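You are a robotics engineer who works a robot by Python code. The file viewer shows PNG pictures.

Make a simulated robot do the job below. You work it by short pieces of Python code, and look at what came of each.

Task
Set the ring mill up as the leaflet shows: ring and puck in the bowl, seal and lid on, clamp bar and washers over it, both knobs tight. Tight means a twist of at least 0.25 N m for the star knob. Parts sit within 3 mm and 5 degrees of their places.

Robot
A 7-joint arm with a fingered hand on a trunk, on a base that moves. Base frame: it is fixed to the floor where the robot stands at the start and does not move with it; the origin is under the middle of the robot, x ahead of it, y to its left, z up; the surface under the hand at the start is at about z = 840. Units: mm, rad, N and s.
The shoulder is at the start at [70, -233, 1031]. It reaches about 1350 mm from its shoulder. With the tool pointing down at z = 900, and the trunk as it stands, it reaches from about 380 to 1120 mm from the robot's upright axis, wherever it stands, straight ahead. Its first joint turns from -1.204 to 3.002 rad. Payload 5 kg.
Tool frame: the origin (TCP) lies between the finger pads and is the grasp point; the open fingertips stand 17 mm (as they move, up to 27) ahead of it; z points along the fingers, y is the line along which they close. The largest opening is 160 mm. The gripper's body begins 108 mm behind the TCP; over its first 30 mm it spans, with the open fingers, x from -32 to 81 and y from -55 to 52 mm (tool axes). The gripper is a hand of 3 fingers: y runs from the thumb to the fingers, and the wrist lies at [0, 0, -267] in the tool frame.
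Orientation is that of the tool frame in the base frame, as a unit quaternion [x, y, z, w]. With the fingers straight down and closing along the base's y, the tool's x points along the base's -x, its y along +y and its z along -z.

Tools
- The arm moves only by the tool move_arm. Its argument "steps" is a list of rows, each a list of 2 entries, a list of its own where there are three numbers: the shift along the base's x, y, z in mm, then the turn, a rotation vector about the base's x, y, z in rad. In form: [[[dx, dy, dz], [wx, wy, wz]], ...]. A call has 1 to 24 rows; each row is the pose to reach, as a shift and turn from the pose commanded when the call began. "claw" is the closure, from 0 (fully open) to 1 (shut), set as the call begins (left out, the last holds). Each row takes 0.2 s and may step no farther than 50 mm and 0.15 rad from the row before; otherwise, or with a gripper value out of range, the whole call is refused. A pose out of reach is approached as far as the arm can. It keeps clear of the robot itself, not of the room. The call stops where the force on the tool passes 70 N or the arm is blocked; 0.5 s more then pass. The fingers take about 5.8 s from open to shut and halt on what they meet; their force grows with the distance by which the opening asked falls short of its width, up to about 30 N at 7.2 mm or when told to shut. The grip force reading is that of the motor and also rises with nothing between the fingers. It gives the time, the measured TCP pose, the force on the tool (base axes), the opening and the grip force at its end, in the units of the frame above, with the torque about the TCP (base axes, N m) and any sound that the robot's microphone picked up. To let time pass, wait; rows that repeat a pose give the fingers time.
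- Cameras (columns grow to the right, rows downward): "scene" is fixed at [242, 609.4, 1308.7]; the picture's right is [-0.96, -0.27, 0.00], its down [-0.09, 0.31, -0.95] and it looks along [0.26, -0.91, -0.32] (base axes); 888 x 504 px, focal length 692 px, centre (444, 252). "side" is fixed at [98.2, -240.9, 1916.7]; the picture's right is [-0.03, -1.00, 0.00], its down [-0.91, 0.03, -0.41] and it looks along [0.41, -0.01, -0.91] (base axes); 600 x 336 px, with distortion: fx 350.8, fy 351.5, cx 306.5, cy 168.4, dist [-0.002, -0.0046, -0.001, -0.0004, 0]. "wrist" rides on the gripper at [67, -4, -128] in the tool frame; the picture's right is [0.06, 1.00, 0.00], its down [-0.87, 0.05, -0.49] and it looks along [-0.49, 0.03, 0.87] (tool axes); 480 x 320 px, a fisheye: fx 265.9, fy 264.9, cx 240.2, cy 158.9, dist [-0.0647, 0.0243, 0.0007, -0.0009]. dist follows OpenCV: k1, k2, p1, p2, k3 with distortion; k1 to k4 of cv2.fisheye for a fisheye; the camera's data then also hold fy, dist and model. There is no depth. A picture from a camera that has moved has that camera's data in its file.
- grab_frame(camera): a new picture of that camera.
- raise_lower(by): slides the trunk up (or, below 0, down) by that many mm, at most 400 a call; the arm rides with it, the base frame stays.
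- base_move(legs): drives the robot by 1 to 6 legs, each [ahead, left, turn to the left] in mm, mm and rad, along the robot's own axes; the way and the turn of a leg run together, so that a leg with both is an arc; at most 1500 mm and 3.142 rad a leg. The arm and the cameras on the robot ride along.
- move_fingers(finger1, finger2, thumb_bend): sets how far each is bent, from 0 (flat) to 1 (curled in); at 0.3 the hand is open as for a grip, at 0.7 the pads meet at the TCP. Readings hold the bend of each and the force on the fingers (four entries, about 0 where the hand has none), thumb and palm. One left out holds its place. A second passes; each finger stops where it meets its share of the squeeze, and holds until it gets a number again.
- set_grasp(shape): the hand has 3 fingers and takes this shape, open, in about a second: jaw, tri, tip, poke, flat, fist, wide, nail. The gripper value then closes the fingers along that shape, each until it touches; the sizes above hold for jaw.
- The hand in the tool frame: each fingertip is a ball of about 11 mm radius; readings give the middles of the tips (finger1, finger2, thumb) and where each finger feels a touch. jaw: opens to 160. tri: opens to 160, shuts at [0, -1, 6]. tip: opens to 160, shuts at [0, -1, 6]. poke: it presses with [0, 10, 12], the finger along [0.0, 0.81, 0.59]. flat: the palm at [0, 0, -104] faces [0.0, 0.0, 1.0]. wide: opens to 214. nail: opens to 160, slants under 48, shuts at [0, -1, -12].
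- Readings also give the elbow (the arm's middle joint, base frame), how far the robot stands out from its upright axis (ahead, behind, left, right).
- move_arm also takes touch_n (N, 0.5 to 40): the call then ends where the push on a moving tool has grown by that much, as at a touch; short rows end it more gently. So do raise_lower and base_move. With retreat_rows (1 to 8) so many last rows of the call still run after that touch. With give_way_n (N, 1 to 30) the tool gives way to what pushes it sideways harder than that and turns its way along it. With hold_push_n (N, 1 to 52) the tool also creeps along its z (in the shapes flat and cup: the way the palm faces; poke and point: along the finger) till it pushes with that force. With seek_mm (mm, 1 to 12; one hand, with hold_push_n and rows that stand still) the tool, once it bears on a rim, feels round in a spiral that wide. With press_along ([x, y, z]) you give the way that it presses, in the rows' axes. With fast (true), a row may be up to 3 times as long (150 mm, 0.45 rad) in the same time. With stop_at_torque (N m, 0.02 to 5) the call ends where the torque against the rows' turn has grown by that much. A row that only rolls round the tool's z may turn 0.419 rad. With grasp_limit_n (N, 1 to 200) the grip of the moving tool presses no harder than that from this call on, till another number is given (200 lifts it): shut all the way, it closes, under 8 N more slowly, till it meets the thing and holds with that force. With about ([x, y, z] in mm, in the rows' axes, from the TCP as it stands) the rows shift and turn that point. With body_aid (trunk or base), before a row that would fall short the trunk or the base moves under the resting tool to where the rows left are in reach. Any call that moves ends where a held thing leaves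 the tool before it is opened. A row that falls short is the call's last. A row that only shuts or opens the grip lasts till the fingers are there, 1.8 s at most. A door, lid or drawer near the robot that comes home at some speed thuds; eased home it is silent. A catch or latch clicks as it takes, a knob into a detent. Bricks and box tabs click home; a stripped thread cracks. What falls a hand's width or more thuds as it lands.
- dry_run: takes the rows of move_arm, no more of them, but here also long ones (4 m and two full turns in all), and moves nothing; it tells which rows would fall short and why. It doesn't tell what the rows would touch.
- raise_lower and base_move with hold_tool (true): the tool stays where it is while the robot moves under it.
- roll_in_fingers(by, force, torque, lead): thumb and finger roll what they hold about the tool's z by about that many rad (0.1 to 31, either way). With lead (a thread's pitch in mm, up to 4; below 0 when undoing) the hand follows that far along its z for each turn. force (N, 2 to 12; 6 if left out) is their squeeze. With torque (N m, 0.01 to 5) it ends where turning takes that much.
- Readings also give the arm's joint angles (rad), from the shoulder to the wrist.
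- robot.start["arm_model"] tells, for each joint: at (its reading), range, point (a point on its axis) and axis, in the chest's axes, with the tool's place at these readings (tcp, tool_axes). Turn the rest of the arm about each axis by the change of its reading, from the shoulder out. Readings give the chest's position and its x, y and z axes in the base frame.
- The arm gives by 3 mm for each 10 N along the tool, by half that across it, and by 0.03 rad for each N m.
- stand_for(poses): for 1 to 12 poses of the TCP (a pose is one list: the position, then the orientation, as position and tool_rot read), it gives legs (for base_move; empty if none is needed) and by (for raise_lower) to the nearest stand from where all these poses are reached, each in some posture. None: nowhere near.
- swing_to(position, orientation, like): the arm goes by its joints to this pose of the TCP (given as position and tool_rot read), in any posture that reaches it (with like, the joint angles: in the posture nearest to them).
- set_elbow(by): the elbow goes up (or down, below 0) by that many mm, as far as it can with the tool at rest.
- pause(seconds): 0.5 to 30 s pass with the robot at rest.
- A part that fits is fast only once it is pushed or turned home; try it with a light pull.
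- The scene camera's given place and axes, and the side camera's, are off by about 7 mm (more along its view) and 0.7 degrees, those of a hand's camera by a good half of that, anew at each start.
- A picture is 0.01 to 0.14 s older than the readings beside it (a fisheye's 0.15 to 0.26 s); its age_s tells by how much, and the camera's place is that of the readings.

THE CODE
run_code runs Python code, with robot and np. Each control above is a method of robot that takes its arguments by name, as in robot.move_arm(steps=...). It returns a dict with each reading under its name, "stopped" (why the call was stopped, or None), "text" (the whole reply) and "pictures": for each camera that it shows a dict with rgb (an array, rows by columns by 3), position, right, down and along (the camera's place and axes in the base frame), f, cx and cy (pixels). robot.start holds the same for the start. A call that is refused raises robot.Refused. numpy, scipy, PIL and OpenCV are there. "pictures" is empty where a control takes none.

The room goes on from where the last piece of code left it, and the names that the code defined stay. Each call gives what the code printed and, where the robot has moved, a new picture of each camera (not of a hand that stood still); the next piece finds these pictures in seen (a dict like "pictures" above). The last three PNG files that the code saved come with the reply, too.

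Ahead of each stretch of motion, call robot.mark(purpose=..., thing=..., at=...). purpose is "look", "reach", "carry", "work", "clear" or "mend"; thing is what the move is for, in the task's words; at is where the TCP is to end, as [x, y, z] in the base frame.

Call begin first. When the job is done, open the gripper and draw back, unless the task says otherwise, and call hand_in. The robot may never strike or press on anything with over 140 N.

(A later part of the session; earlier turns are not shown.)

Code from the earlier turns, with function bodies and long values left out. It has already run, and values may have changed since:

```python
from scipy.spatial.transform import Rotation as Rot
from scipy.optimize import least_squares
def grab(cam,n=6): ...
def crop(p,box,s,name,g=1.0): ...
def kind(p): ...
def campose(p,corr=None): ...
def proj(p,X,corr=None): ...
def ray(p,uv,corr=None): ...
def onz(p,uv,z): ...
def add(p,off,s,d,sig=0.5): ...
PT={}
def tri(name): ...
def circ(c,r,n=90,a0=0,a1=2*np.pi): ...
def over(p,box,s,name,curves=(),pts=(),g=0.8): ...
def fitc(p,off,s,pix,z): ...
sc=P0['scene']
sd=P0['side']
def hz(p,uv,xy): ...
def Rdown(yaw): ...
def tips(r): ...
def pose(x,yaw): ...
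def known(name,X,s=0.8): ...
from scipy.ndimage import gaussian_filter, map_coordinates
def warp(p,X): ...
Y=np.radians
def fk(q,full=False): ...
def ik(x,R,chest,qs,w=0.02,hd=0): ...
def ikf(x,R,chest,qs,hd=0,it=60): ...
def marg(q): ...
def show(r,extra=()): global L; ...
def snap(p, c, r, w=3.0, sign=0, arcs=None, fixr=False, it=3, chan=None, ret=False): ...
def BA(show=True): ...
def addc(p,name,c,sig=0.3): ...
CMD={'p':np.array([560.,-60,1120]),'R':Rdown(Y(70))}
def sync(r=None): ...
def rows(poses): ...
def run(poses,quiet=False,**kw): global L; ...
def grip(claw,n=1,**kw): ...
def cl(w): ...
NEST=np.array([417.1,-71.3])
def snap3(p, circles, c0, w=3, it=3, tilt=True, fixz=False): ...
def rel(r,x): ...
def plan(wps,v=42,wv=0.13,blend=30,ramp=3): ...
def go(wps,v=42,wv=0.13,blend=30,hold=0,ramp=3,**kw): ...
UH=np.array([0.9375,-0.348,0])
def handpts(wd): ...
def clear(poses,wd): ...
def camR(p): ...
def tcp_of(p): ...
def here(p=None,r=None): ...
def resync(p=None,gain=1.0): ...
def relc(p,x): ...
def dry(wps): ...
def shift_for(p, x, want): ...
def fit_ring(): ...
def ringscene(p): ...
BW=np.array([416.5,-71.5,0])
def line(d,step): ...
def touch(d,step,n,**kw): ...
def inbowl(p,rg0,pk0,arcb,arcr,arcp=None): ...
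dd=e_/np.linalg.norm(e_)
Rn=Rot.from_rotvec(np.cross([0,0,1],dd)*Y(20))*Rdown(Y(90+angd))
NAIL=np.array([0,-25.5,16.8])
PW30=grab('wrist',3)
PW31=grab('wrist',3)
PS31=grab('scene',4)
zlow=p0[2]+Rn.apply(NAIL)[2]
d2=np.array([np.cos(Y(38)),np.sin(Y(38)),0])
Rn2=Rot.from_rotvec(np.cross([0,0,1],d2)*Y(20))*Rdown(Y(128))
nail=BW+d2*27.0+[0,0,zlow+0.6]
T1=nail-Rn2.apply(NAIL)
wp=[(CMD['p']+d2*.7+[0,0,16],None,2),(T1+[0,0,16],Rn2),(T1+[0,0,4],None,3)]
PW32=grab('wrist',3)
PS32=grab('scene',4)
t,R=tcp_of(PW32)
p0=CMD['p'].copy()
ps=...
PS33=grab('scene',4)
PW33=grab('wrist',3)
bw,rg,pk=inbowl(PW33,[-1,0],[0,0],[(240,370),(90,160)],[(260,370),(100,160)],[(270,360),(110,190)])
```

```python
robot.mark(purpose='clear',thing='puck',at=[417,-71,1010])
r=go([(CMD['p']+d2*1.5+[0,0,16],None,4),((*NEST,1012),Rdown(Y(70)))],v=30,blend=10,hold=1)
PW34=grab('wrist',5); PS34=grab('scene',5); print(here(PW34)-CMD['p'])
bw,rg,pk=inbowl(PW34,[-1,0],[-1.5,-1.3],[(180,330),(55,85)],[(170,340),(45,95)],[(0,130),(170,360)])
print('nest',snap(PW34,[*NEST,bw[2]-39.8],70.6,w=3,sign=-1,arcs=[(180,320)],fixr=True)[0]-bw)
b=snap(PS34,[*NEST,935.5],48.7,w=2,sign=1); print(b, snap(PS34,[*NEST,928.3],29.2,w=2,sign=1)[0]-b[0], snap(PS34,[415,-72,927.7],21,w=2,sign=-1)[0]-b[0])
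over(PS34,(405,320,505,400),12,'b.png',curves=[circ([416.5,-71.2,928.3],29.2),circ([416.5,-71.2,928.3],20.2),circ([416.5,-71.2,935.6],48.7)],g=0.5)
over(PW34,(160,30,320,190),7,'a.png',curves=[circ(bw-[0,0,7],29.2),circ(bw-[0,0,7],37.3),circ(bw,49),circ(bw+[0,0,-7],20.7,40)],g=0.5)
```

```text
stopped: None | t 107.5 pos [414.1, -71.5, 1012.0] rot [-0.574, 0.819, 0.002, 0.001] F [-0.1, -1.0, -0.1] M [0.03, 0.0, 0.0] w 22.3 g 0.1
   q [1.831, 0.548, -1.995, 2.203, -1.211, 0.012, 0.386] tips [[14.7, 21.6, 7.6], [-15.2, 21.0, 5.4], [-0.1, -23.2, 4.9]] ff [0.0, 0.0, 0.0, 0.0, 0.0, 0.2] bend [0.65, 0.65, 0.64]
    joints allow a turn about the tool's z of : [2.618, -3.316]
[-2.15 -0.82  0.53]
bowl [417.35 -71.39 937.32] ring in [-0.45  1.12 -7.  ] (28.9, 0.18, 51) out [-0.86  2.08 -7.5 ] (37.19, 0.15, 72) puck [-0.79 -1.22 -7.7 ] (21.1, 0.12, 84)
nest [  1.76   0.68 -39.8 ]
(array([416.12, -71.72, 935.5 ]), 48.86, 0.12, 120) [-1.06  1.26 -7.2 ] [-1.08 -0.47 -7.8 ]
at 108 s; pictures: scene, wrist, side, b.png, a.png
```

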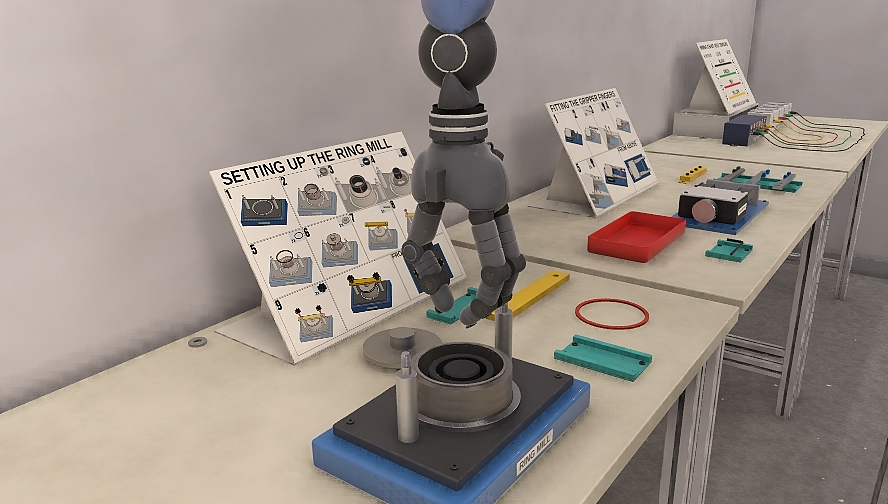

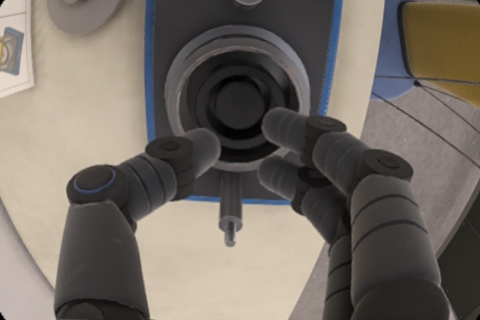

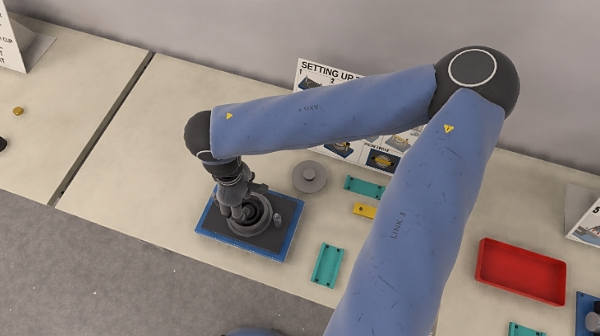

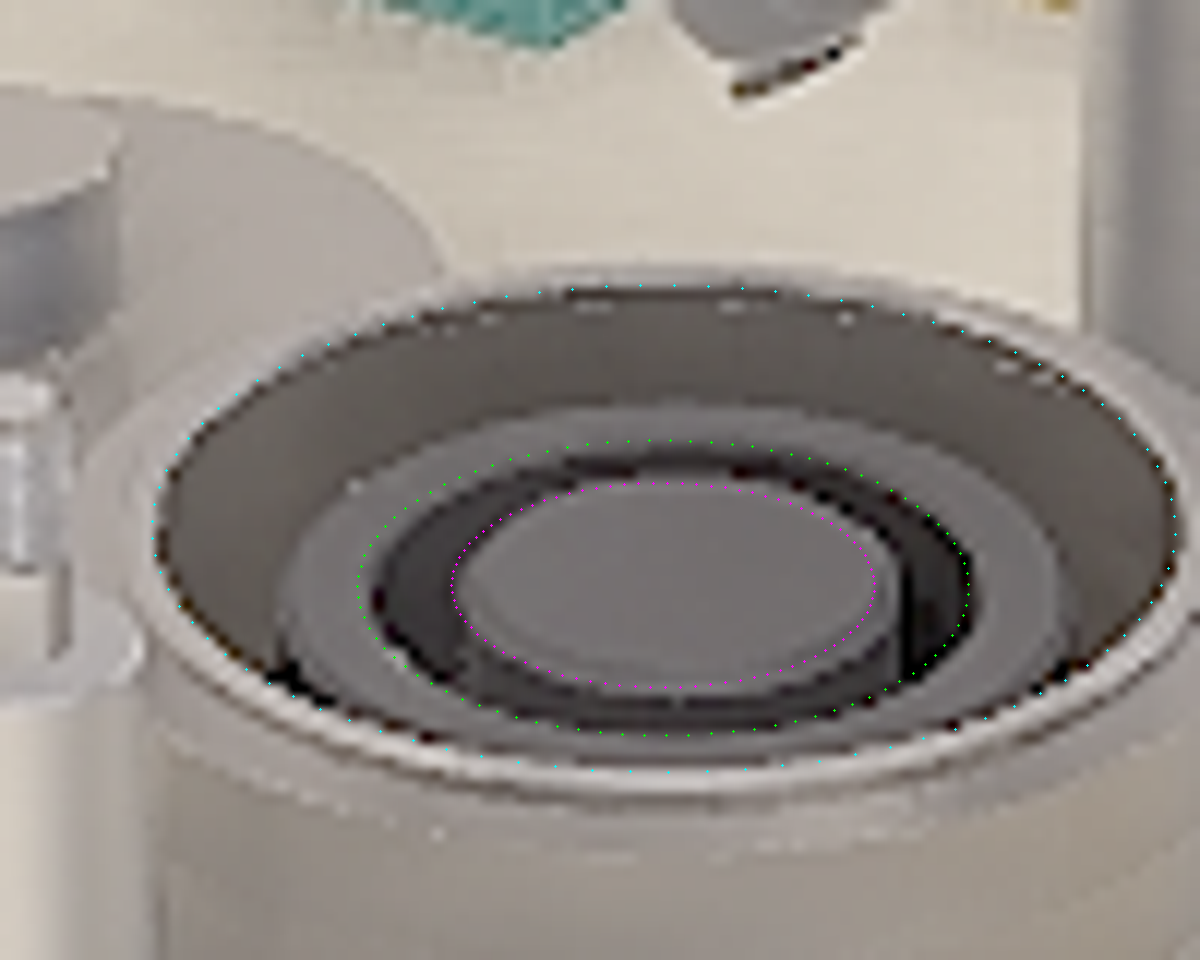

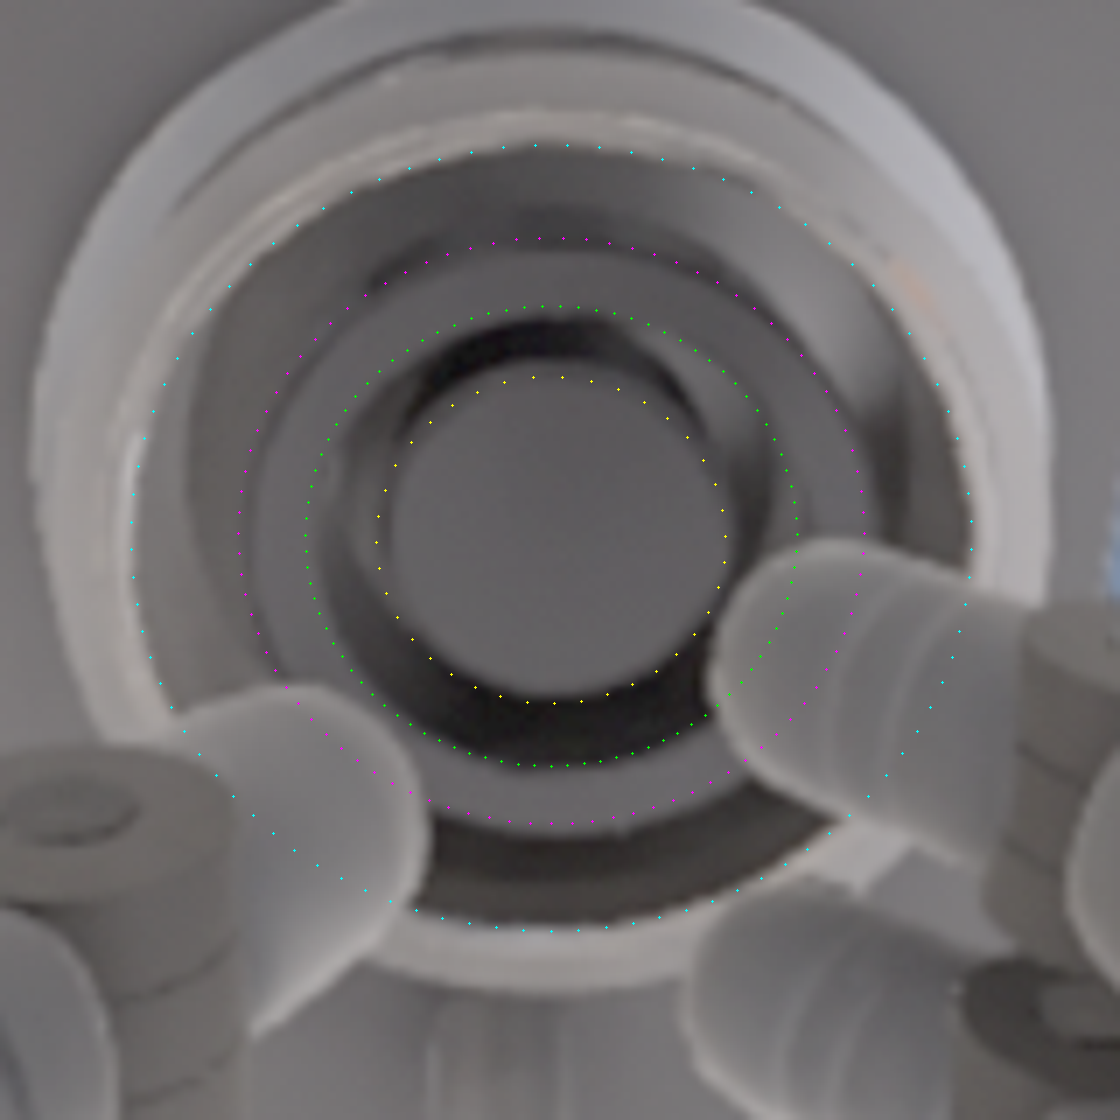

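```python
def edges(p,c,r,sign,arcs,w=1.6,chan=None,thr=2.5):
    img=p['rgb'].astype(float); g=img.mean(2) if chan is None else img@np.array(chan,float)
    t=np.radians(np.concatenate([np.arange(a,b,3.) for a,b in (arcs or [(0,360)])]))
    U=np.c_[np.cos(t),np.sin(t),0*t]; Tn=np.c_[-np.sin(t),np.cos(t),0*t]; c=np.array(c,float)
    uv=proj(p,c+r*U); tt=proj(p,c+r*U+0.1*Tn)-uv; tt/=np.linalg.norm(tt,axis=1)[:,None]
    n=np.c_[tt[:,1],-tt[:,0]]; n*=np.sign(np.sum(n*(proj(p,c+(r+.1)*U)-uv),1))[:,None]
    s=np.arange(-w,w+.01,.1); Q=uv[:,None]+s[None,:,None]*n[:,None]-.5
    f=lambda Q: map_coordinates(g,[Q[...,1],Q[...,0]],order=3,mode='nearest')
    d=f(Q+.5*n[:,None])-f(Q-.5*n[:,None]); d=np.abs(d) if sign==0 else sign*d
    j=d.argmax(1); ok=(j>0)&(j<len(s)-1)&(d.max(1)>thr)
    return U[ok],(uv+s[j][:,None]*n)[ok],n[ok]
spec={'nest':(0,70.6,-1),'bowl':(1,48.9,1),'ringi':(2,29.0,1),'ringo':(2,37.3,-1),'puck':(3,21,-1)}
C0s=np.array([[417.1,-71.2,895.7],[416.2,-71.6,935.5],[415.3,-70.4,928.3],[415.1,-72.4,927.7]])
views=[(PS34,{'nest':[(100,220)],'bowl':None,'ringi':None,'ringo':[(150,400)],'puck':None}),(sc,{'nest':[(90,400)]}),
 (PW34,{'nest':[(170,330)],'bowl':[(160,370),(55,85)],'ringi':[(170,340),(45,95)],'ringo':[(170,370),(45,95)],'puck':[(0,110),(150,360)]}),
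 (PW33,{'nest':[(260,400)],'bowl':[(240,385),(100,160)],'ringi':[(260,370),(100,160)],'ringo':[(260,370),(100,160)],'puck':[(240,360),(110,200)]})]
D=[]
for vi,(p,A) in enumerate(views):
    for k,arcs in A.items():
        ci,r0,sg=spec[k]; c,rr,_,_=snap(p,C0s[ci],r0,w=2.5,sign=sg,arcs=arcs,fixr=True)
        D.append((vi,p,k,ci,*edges(p,c,r0,sg,arcs)))
ks=list(spec)
def res(x):
    C=x[:12].reshape(4,3); rr=x[12:22].reshape(2,5); off=np.r_[np.zeros(6),x[22:28]].reshape(4,3); out=[x[22:28]/1.5*.3,[(C[0,2]-895.7)*.5]]
    for vi,p,k,ci,U,E,n in D: out.append(np.sum((proj(p,C[ci]+off[vi]+rr[int(vi>1),ks.index(k)]*U)-E)*n,1))
    return np.concatenate(out)
so=least_squares(res,np.r_[C0s.ravel(),[spec[k][1] for k in ks]*2,np.zeros(6)],loss='cauchy',f_scale=.3)
C=so.x[:12].reshape(4,3); print(C,so.x[12:22],so.x[22:])
nm=['nest','bowl','ring','puck']
for i in range(4):
    for j in range(i): print(nm[i],'-',nm[j],(C[i]-C[j])[:2],round(np.linalg.norm((C[i]-C[j])[:2]),2))
```

```text
[[417.24 -71.13 895.68]
 [415.85 -71.13 935.84]
 [414.89 -69.44 928.89]
 [415.04 -72.21 927.67]] [70.59 48.8  28.86 37.51 21.4  70.59 49.4  29.59 37.32 21.3 ] [ 1.72  0.25 -0.05 -0.79 -0.21 -0.65]
bowl - nest [-1.39 -0.  ] 1.39
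ring - nest [-2.36  1.69] 2.9
ring - bowl [-0.96  1.69] 1.95
puck - nest [-2.2  -1.08] 2.45
puck - bowl [-0.81 -1.08] 1.35
puck - ring [ 0.15 -2.77] 2.77
at 108 s; pictures: none, as the robot has not moved
```

```python
resync(PW34,0.7)
BW=np.array([416.0,-71.2,0])
d3=np.array([np.cos(Y(-55)),np.sin(Y(-55)),0])
Rn3=Rot.from_rotvec(np.cross([0,0,1],d3)*Y(15))*Rdown(Y(35))
NAIL=np.array([0,-25.3,17.8])
T2=BW+d3*24.0+[0,0,928.5]-Rn3.apply(NAIL)
wp=[(T2+[0,0,18],Rn3),(T2+[0,0,4],None,3)]
print(clear(plan(wp,v=25,blend=10),30)); assert dry(wp)
robot.mark(purpose='mend',thing='ring',at=(T2+d3*3).round().tolist())
r=go(wp,v=25,blend=10,hold=1)
PW35=grab('wrist',3); PS35=grab('scene',4); print(here(PW35)-CMD['p'])
def ring_w(p,arcb,arcr):
    b=snap(p,[*BW[:2],935.8],49.4,w=4,sign=1,arcs=arcb,fixr=True); g=snap(p,b[0]+[0,0,-7],29.5,w=3,sign=1,arcs=arcr,fixr=True); o=snap(p,b[0]+[0,0,-7],37.3,w=3,sign=-1,arcs=arcr,fixr=True)
    print('bowl',b,'ring',g[0]-b[0],g[2:],o[0]-b[0],o[2:]); return b[0]
b=ring_w(PW35,[(140,280),(10,60)],[(140,270),(10,70)])
t,R=tcp_of(PW35); nl=t+R.apply(NAIL); print('nail radial',(nl-b)@d3,'z',nl[2])
over(PW35,(100,20,380,280),4,'a.png',pts=[nl-[0,0,4]],curves=[circ(b-[0,0,7],29.5),circ(b-[0,0,7],37.3),circ(b,49.4)],g=0.5)
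over(PS35,(405,310,505,390),12,'b.png',curves=[circ([416,-71.2,928.9],29),circ([416,-71.2,928.9],37.4)],pts=[nl],g=0.5)
```

```text
resync [-2.15 -0.82  0.53]
{'leaf': 268, 'wall': 383, 'post': 48}
dry: every row is in reach
stopped: None | t 109.9 pos [420.1, -75.5, 955.4] rot [-0.297, 0.946, 0.125, -0.039] F [0.1, 0.5, 0.2] M [0.01, 0.01, 0.02] w 22.3 g 0.1
   q [1.672, 0.693, -1.955, 2.096, -1.077, 0.098, 0.764] tips [[14.7, 21.6, 7.6], [-15.2, 21.0, 5.4], [-0.1, -23.2, 4.9]] ff [0.0, 0.0, 0.0, 0.0, 0.1, 0.0] bend [0.64, 0.65, 0.64]
    joints allow a turn about the tool's z of : [2.269, -3.84]
[ 1.43 -1.2  -0.49]
bowl (array([416.77, -71.72, 935.8 ]), 49.4, 0.24, 60) ring [-0.6   1.37 -7.  ] (0.38, 54) [-0.1  -0.19 -7.  ] (0.37, 41)
nail radial 25.027237792914292 z 932.362615095559
at 110 s; pictures: scene, wrist, side, a.png, b.png
```

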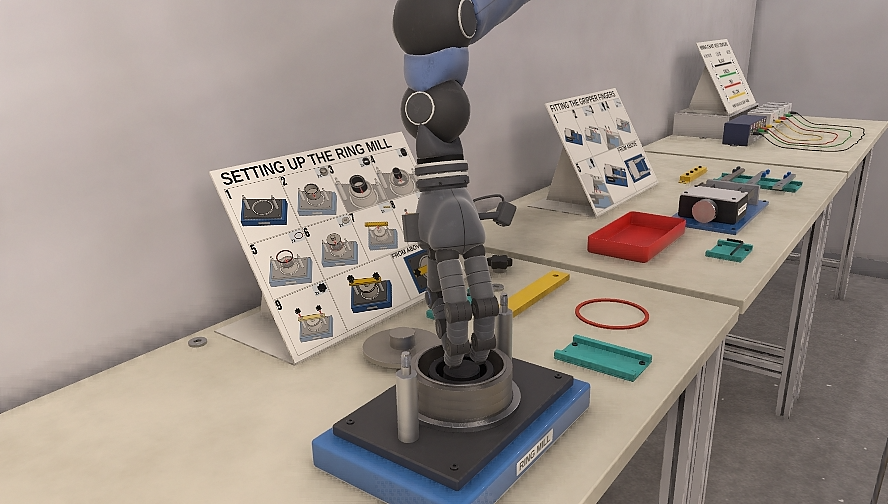

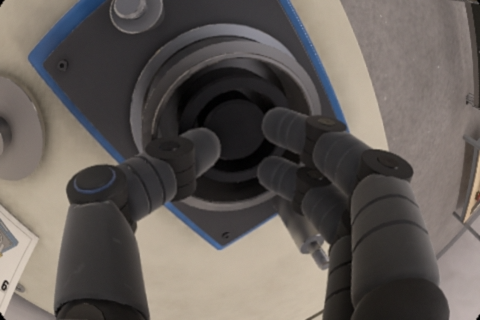

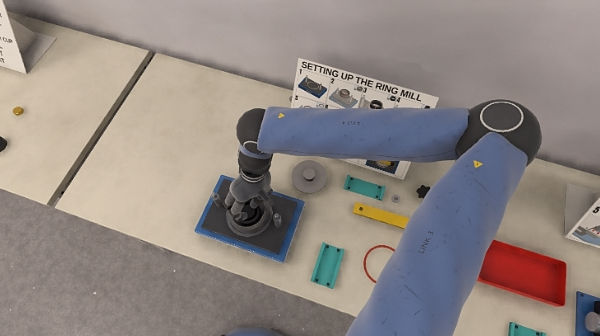

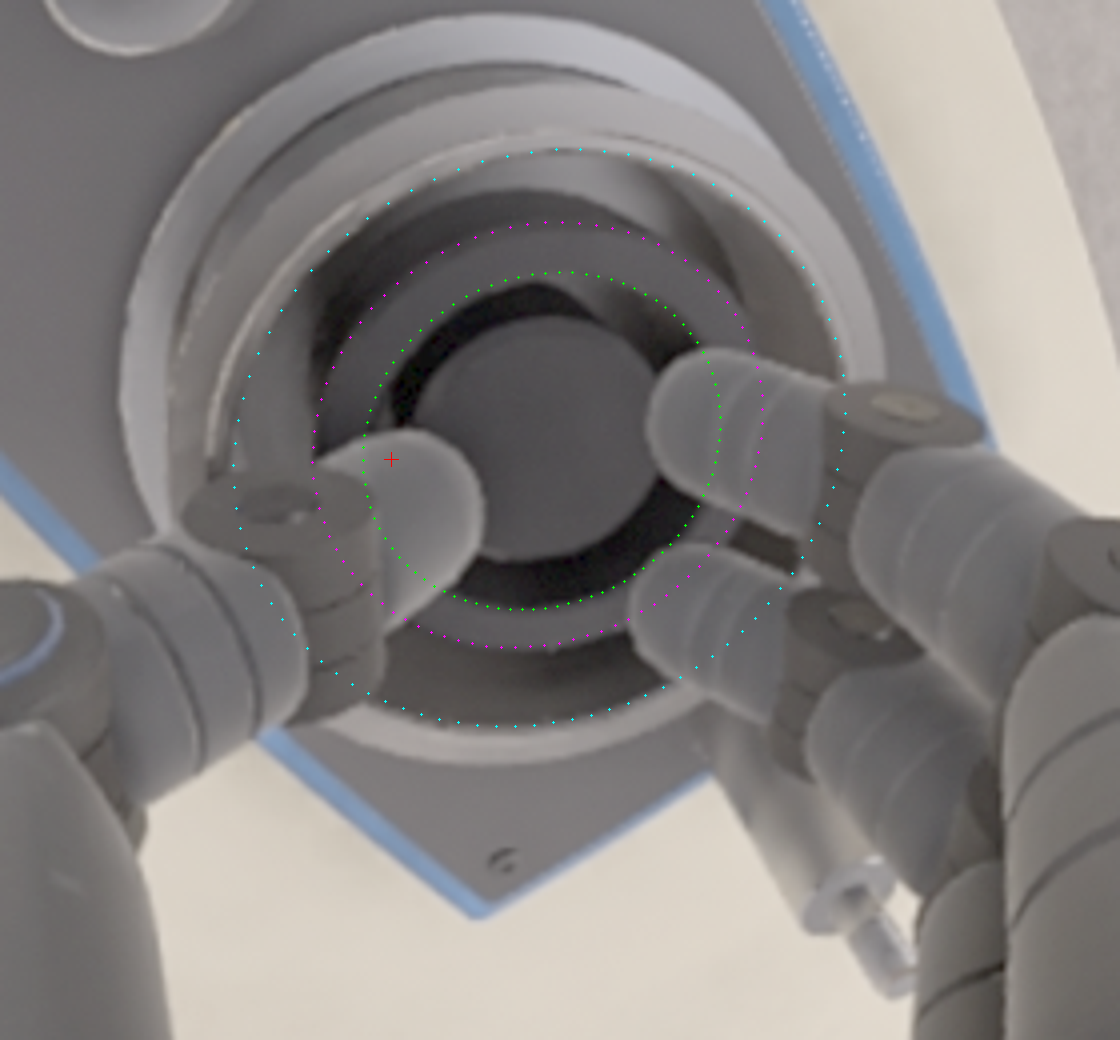

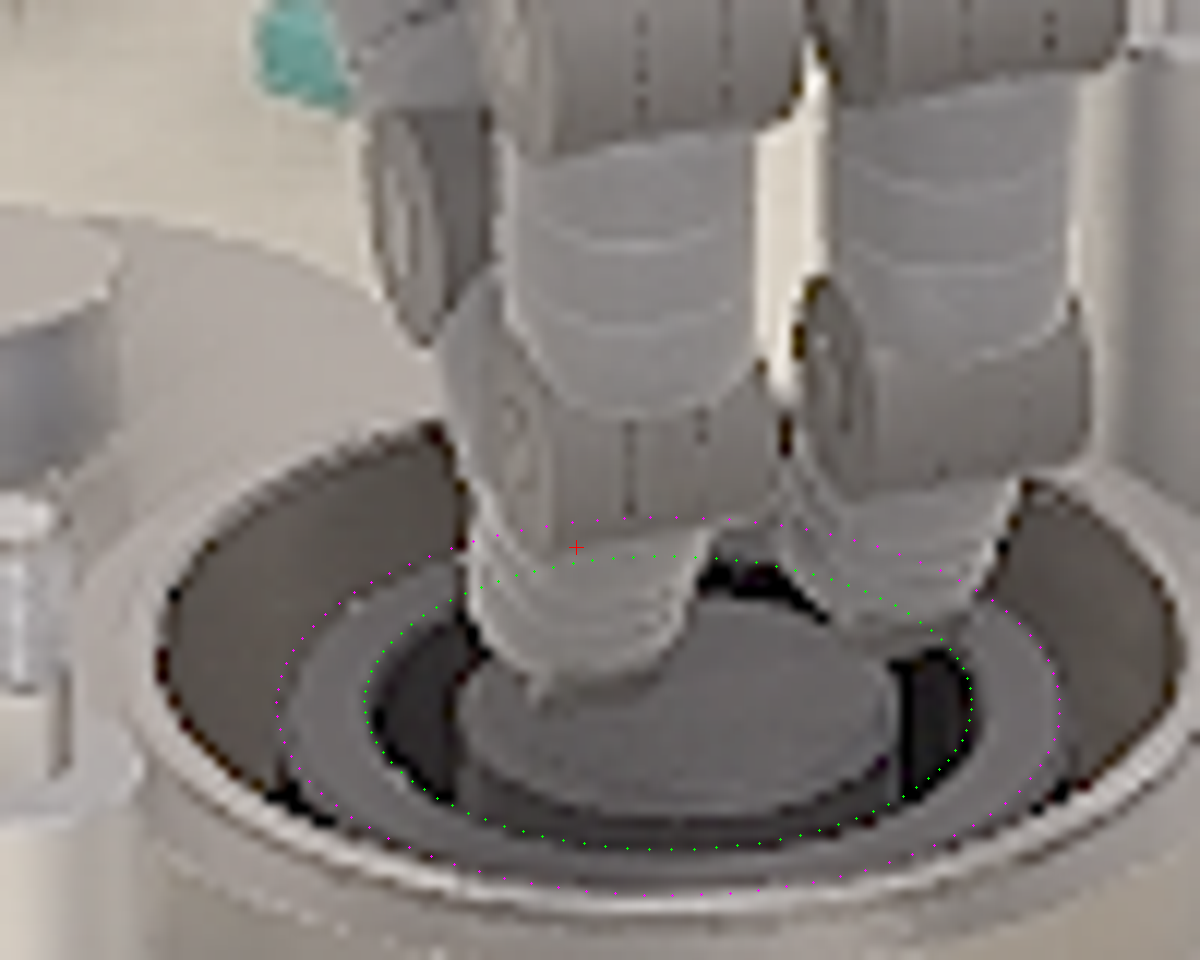

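```python
def ring_s(p): return snap(p,[415.5,-70.5,928.9],28.9,w=2,sign=1,arcs=[(-5,205)],fixr=True)[0][:2],snap(p,[415,-72.2,927.7],21.4,w=2,sign=-1,arcs=[(10,205)],fixr=True)[0][:2]
p0=CMD['p'].copy()
ps=[(p0+d3*a-[0,0,b],CMD['R']) for a,b in [(-.3,2),(-.5,3.8),(-.3,5),(0.7,5.2),(1.8,5.2),(1.8,5.2)]]
r=run(ps)
PS36=grab('scene',5); print(ring_s(PS35),ring_s(PS36))
```

```text
stopped: None | t 111.6 pos [420.6, -76.6, 952.3] rot [-0.297, 0.946, 0.125, -0.039] F [-1.5, 0.9, 5.4] M [-0.05, -0.01, 0.01] w 19.3 g 0.1
   q [1.665, 0.693, -1.957, 2.091, -1.075, 0.091, 0.757] tips [[14.7, 21.6, 7.6], [-15.2, 21.0, 5.4], [-0.5, -20.4, 5.3]] ff [0.0, 0.0, 0.0, 0.1, 4.7, 0.1] bend [0.64, 0.65, 0.66]
    touch : [None, None, [-4.2, -27.0, 14.2]]
    joints allow a turn about the tool's z of : [2.269, -3.84]
(array([414.88, -69.48]), array([415.07, -71.99])) (array([414.88, -69.47]), array([415.08, -72.  ]))
at 112 s; pictures: scene, wrist, side
```

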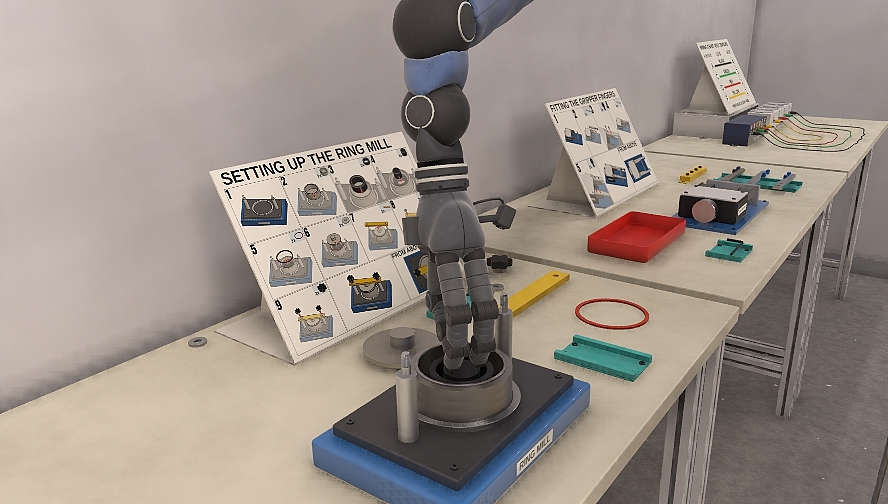

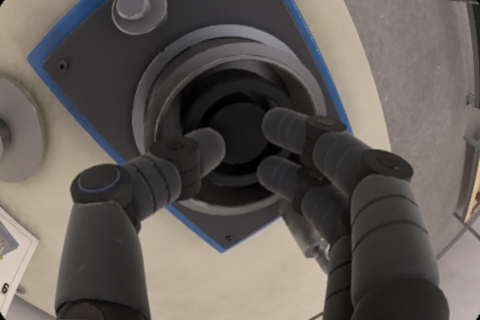

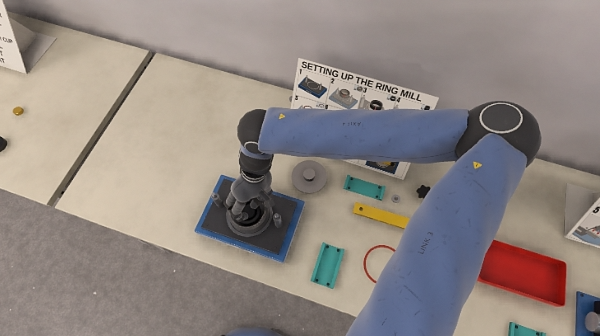

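```python
for i in range(4):
    r=run([(CMD['p']+d3*1.2+[0,0,0.8 if i==0 else 0],CMD['R'])]*2,quiet=True)
    g,k=ring_s(grab('scene',4)); mv=(g-[414.88,-69.48])@d3[:2]
    print(r['contact_force'],r['fingertips'][2],r.get('touch'),g,k,round(mv,2))
    if mv>1.2: break
```

```text
[-3.1, 2.4, 4.0] [0.3, -23.5, 3.7] [None, None, [-5.6, -29.0, 14.7]] [415.85 -70.64] [415.06 -71.98] 1.5
at 112 s; pictures: scene, wrist, side
```

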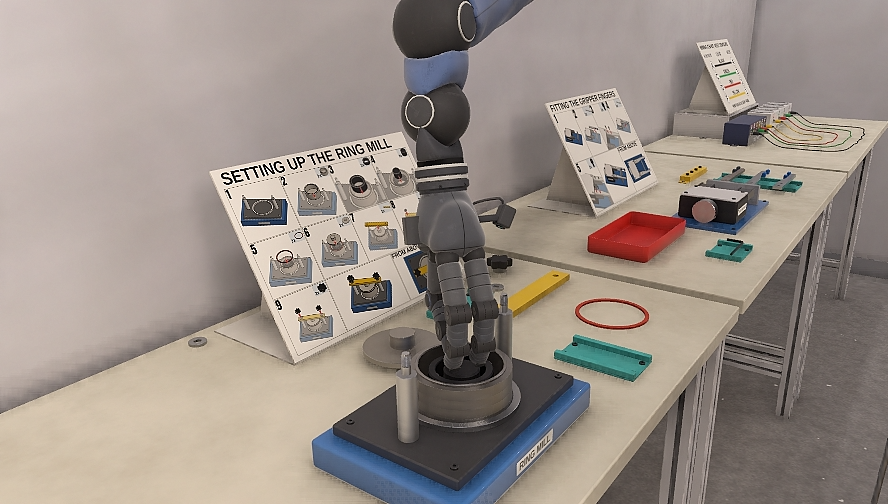

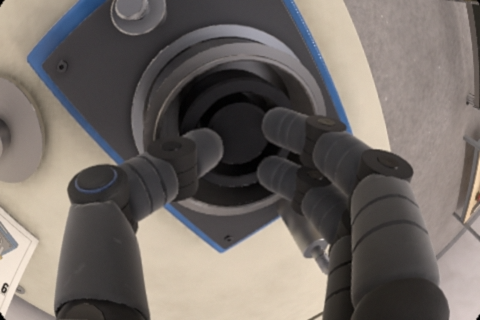

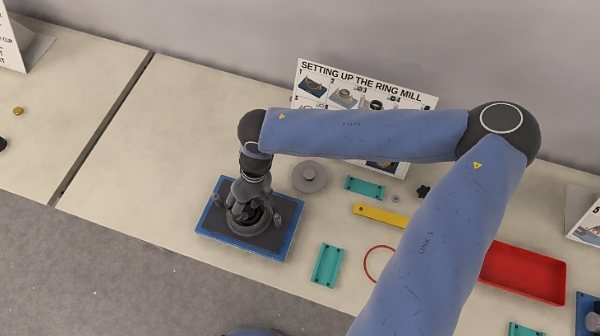

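```python
robot.mark(purpose='clear',thing='ring',at=[410,-100,1040])
r=go([(CMD['p']-d3*1.5+[0,0,5],None,8),(CMD['p']-d3*1.5+[0,0,20],None,3),((410,-100,1040),Rdown(Y(70)))],v=30,blend=10)
PS37=grab('scene',5); print(ring_s(PS37))
robot.mark(purpose='reach',thing='seal',at=[316,-490,845])
r=show(robot.set_grasp(shape='nail'))
PW37=grab('wrist',3); PS38=grab('scene',3); print(here(PW37)-CMD['p'])
over(PS38,(370,170,590,370),5,'b.png',pts=tips(r),g=0.6)
```

```text
stopped: None | t 114.8 pos [410.2, -99.8, 1038.5] rot [-0.574, 0.819, 0.0, -0.001] F [0.2, -0.1, 0.0] M [0.01, 0.01, 0.01] w 21.0 g 0.0
   q [1.871, 0.609, -1.981, 2.243, -1.241, 0.045, 0.367] tips [[14.7, 21.6, 7.6], [-15.2, 21.0, 5.4], [-0.3, -23.5, 5.0]] ff [0.0, 0.0, 0.0, 0.0, 0.0, 0.0] bend [0.64, 0.65, 0.65]
    joints allow a turn about the tool's z of : [2.618, -3.316]
(array([417.34, -72.54]), array([415.03, -71.82]))
stopped: None | t 115.7 pos [410.2, -100.0, 1038.5] rot [-0.574, 0.819, 0.0, -0.001] F [0.1, -0.2, 0.1] M [-0.02, 0.01, 0.05] w 159.3 g 0.1
   q [1.871, 0.609, -1.981, 2.243, -1.241, 0.045, 0.367] tips [[15.3, 87.8, 6.5], [-15.1, 87.7, 7.4], [0.7, -88.2, 6.2]] ff [0.0, 0.0, 0.0, 0.0, 0.1, 0.0] bend [0.31, 0.31, 0.32]
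[ 0.84 -0.57 -1.34]
at 116 s; pictures: scene, wrist, side, b.png
```

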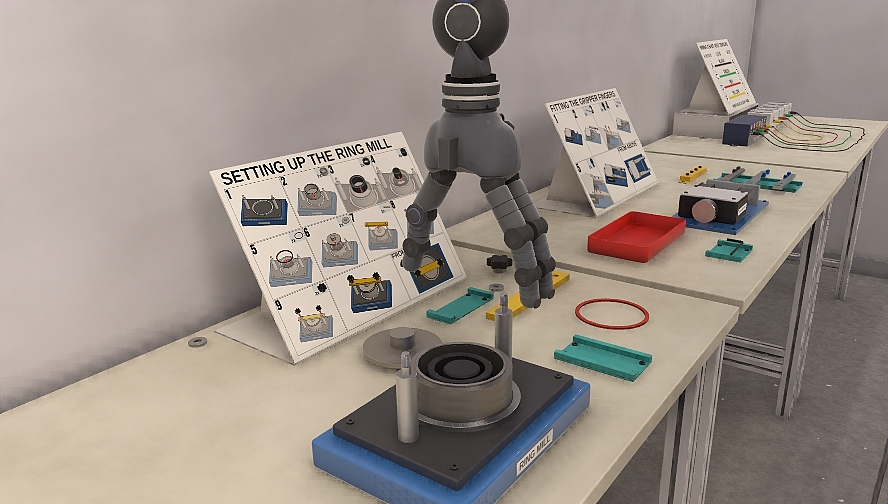

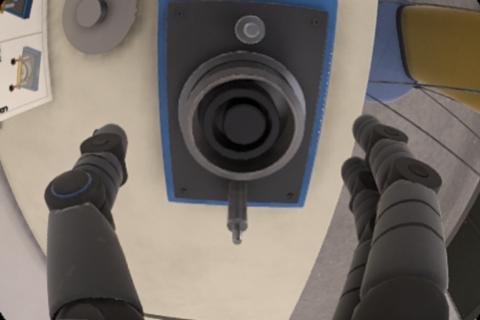

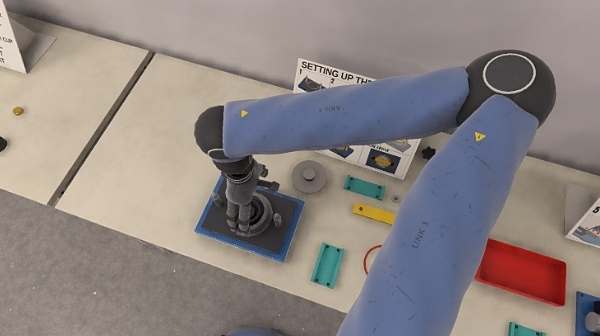

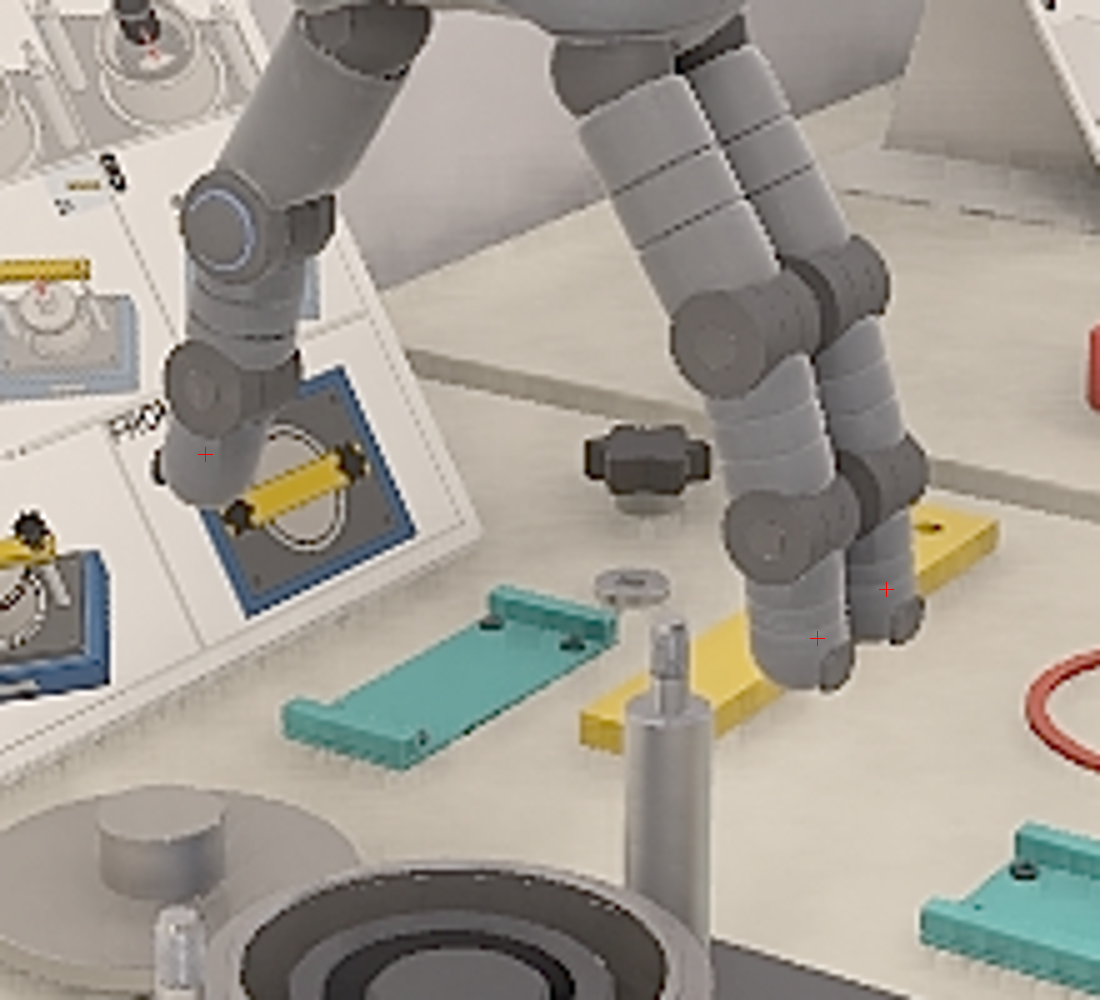

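```python
C0s=np.array([[417.2,-71.1,895.7],[415.9,-71.1,935.8],[417.3,-72.5,928.9],[415.1,-72.1,927.7]])
views=[(PS38,{'nest':[(100,220)],'bowl':None,'ringi':None,'ringo':[(150,400)],'puck':None}),(sc,{'nest':[(90,400)]}),
 (PW37,{'nest':[(170,330)],'bowl':None,'ringi':None,'ringo':None,'puck':None}),
 (PW34,{'nest':[(170,330)],'bowl':[(160,370),(55,85)],'puck':[(0,110),(150,360)]})]
D=[]
for vi,(p,A) in enumerate(views):
    for k,arcs in A.items():
        ci,r0,sg=spec[k]; c,rr,_,_=snap(p,C0s[ci],r0,w=2.5,sign=sg,arcs=arcs,fixr=True)
        D.append((vi,p,k,ci,*edges(p,c,r0,sg,arcs)))
so=least_squares(res,np.r_[C0s.ravel(),[spec[k][1] for k in ks]*2,np.zeros(6)],loss='cauchy',f_scale=.3)
C=so.x[:12].reshape(4,3); print(C,so.x[12:22],so.x[22:])
for i in range(4):
    for j in range(i): print(nm[i],'-',nm[j],(C[i]-C[j])[:2],round(np.linalg.norm((C[i]-C[j])[:2]),2))
o=so.x[22:25]
over(PW37,(150,0,340,250),5,'a.png',curves=[circ([*(C[1]+o)[:2],928.9+o[2]],29.5),circ([*(C[1]+o)[:2],927.7+o[2]],21.3,40),circ(C[1]+o,49.4)],pts=[PT['tipA']+o,PT['tipB']+o],g=0.5)
```

```text
[[417.24 -71.4  895.52]
 [415.88 -71.54 935.6 ]
 [417.42 -72.74 928.61]
 [415.07 -72.57 927.42]] [70.57 48.79 28.81 37.9  21.45 70.14 48.9  28.93 36.82 21.13] [ 1.28 -0.45 -0.21  1.53  0.05  2.  ]
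bowl - nest [-1.36 -0.14] 1.36
ring - nest [ 0.19 -1.34] 1.35
ring - bowl [ 1.54 -1.2 ] 1.95
puck - nest [-2.16 -1.17] 2.46
puck - bowl [-0.81 -1.04] 1.31
puck - ring [-2.35  0.16] 2.36
at 116 s; pictures: a.png
```

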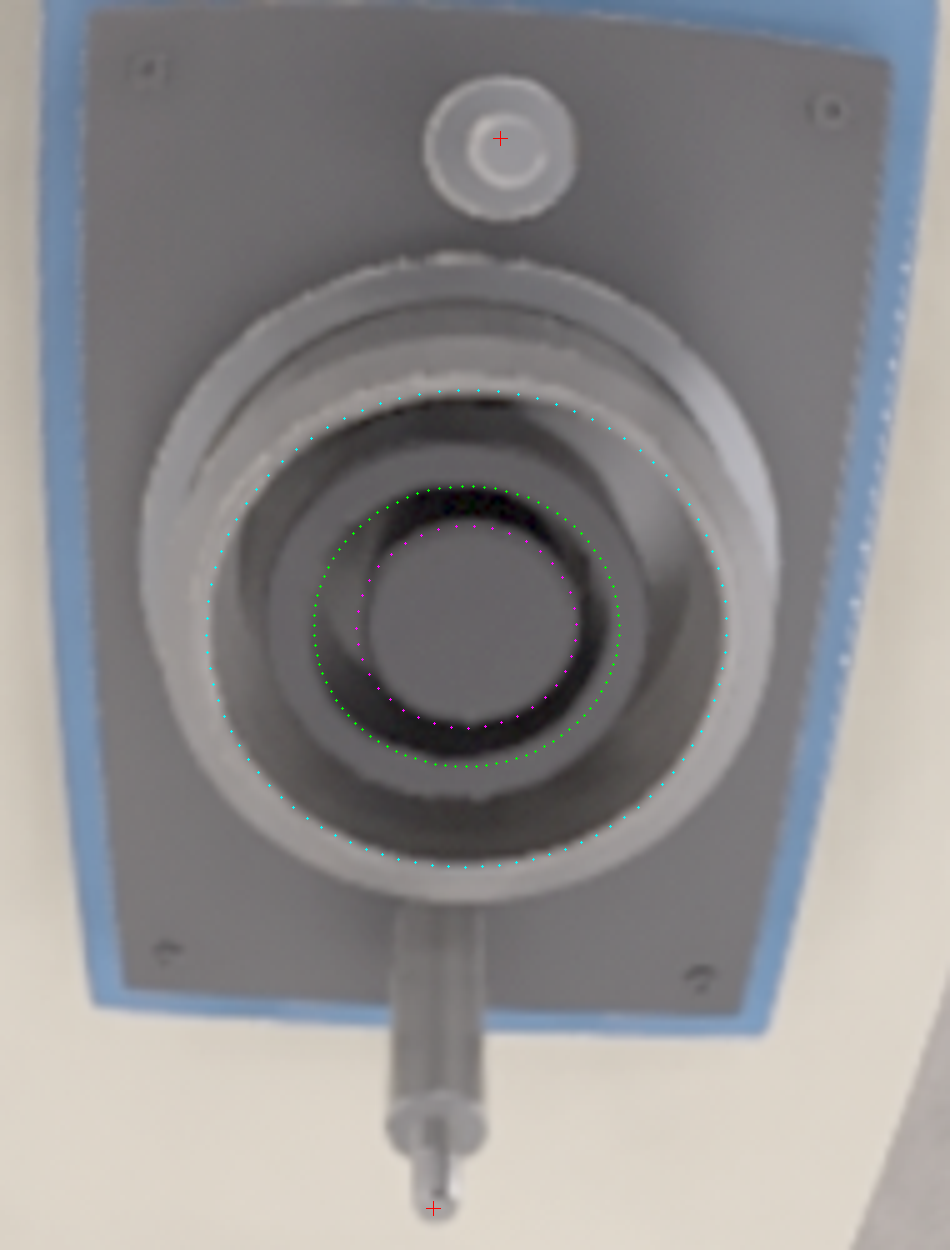

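```python
add(PW37,(150,0),5,dict(tipB=(507,151),tipA=(436,1207),sFL=(149,68),sFR=(831,110),sNL=(168,955),sNR=(700,980)))
SE=np.array([263,-471,0.]); SP=SE+56*UH
wp=[((365,-290,1030),None),((*SP[:2],930),None),((*SP[:2],885),None,1.5)]
assert dry(wp+[((*SP[:2],835),None)])
ps=plan(wp,v=24); print(len(ps),clear(ps,140))
r=go(wp,v=24,claw=cl(22))
PW39=grab('wrist',3); PS39=grab('scene',3); print(here(PW39)-CMD['p'])
def seal_fit(p,c0,z=None,arcs=None,w=6,tilt=False,R=None):
    # centre line of the red cord
    img=p['rgb'].astype(float); g=np.clip((img[...,0]-img[...,1])/(img.sum(2)+30)-.08,0,.12)
    t=np.radians(np.concatenate([np.arange(a,b,3.) for a,b in (arcs or [(0,360)])])); x=np.r_[c0,0,0,R or 56.]
    pts=lambda x,t,dr=0: x[:3]+Rot.from_rotvec([x[3],x[4],0]).apply(np.c_[(x[5]+dr)*np.cos(t),(x[5]+dr)*np.sin(t),0*t])
    for k in range(4):
        uv=proj(p,pts(x,t)); tt=proj(p,pts(x,t+.01))-uv; tt/=np.linalg.norm(tt,axis=1)[:,None]; n=np.c_[tt[:,1],-tt[:,0]]
        s=np.arange(-w,w+.01,.2); Q=uv[:,None]+s[None,:,None]*n[:,None]-.5
        v=map_coordinates(g,[Q[...,1],Q[...,0]],order=1,cval=0); m=v.sum(1); off=(v*s).sum(1)/(m+1e-9)
        m2=m*np.linalg.norm(pts(x,t)-campose(p)[0],axis=1); ok=m2>.75*np.percentile(m2,75)
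        E=(uv+off[:,None]*n)[ok]
        f=lambda x: np.r_[np.sum((proj(p,pts(x,t[ok]))-E)*n[ok],1),x[3:5]*(0 if tilt else 1e4),(x[2]-z)*100 if z else 0,(x[5]-R)*100 if R else 0]
        so=least_squares(f,x,loss='soft_l1',f_scale=.3); x=so.x
    return x[:3],np.degrees(x[3:5]),round(x[5],2),round(float(np.median(np.abs(so.fun))),2),int(ok.sum()),pts(x,np.linspace(0,6.28,90))
a=seal_fit(PW39,[263,-471,842.5],z=842.5,w=10); print(a[:5]); print(seal_fit(sc,[261,-471,842.5],z=842.5,w=4)[:5],seal_fit(sd,[261,-471,842.5],z=842.5,w=3)[:5])
over(PW39,(0,0,480,320),3,'a.png',curves=[a[5]],pts=tips(r),g=0.7)
over(PS39,(510,220,660,340),8,'b.png',g=0.6)
```

```text
dry: every row is in reach
23 {'leaf': 144, 'wall': 374, 'post': 64}
stopped: None | t 120.8 pos [316.9, -490.2, 883.8] rot [-0.574, 0.819, 0.001, -0.001] F [-0.3, -0.3, 0.0] M [0.02, 0.02, -0.02] w 21.8 g 0.0
   q [1.756, 1.4, -2.196, 2.161, -1.183, -0.22, -0.515] tips [[14.6, 21.5, -11.5], [-15.3, 20.7, -12.3], [0.4, -22.6, -14.1]] ff [0.0, 0.0, 0.0, 0.0, 0.1, 0.1] bend [0.7, 0.7, 0.55]
    joints allow a turn about the tool's z of : [3.491, -2.443]
[ 1.51  0.   -0.84]
(array([ 264.33, -469.84,  842.5 ]), array([-0., -0.]), np.float64(56.42), 0.06, 79)
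(array([ 261.41, -471.12,  842.5 ]), array([-0.,  0.]), np.float64(56.36), 0.07, 120) (array([ 261.63, -471.09,  842.5 ]), array([ 0., -0.]), np.float64(56.21), 0.04, 120)
at 121 s; pictures: scene, wrist, side, a.png, b.png
```

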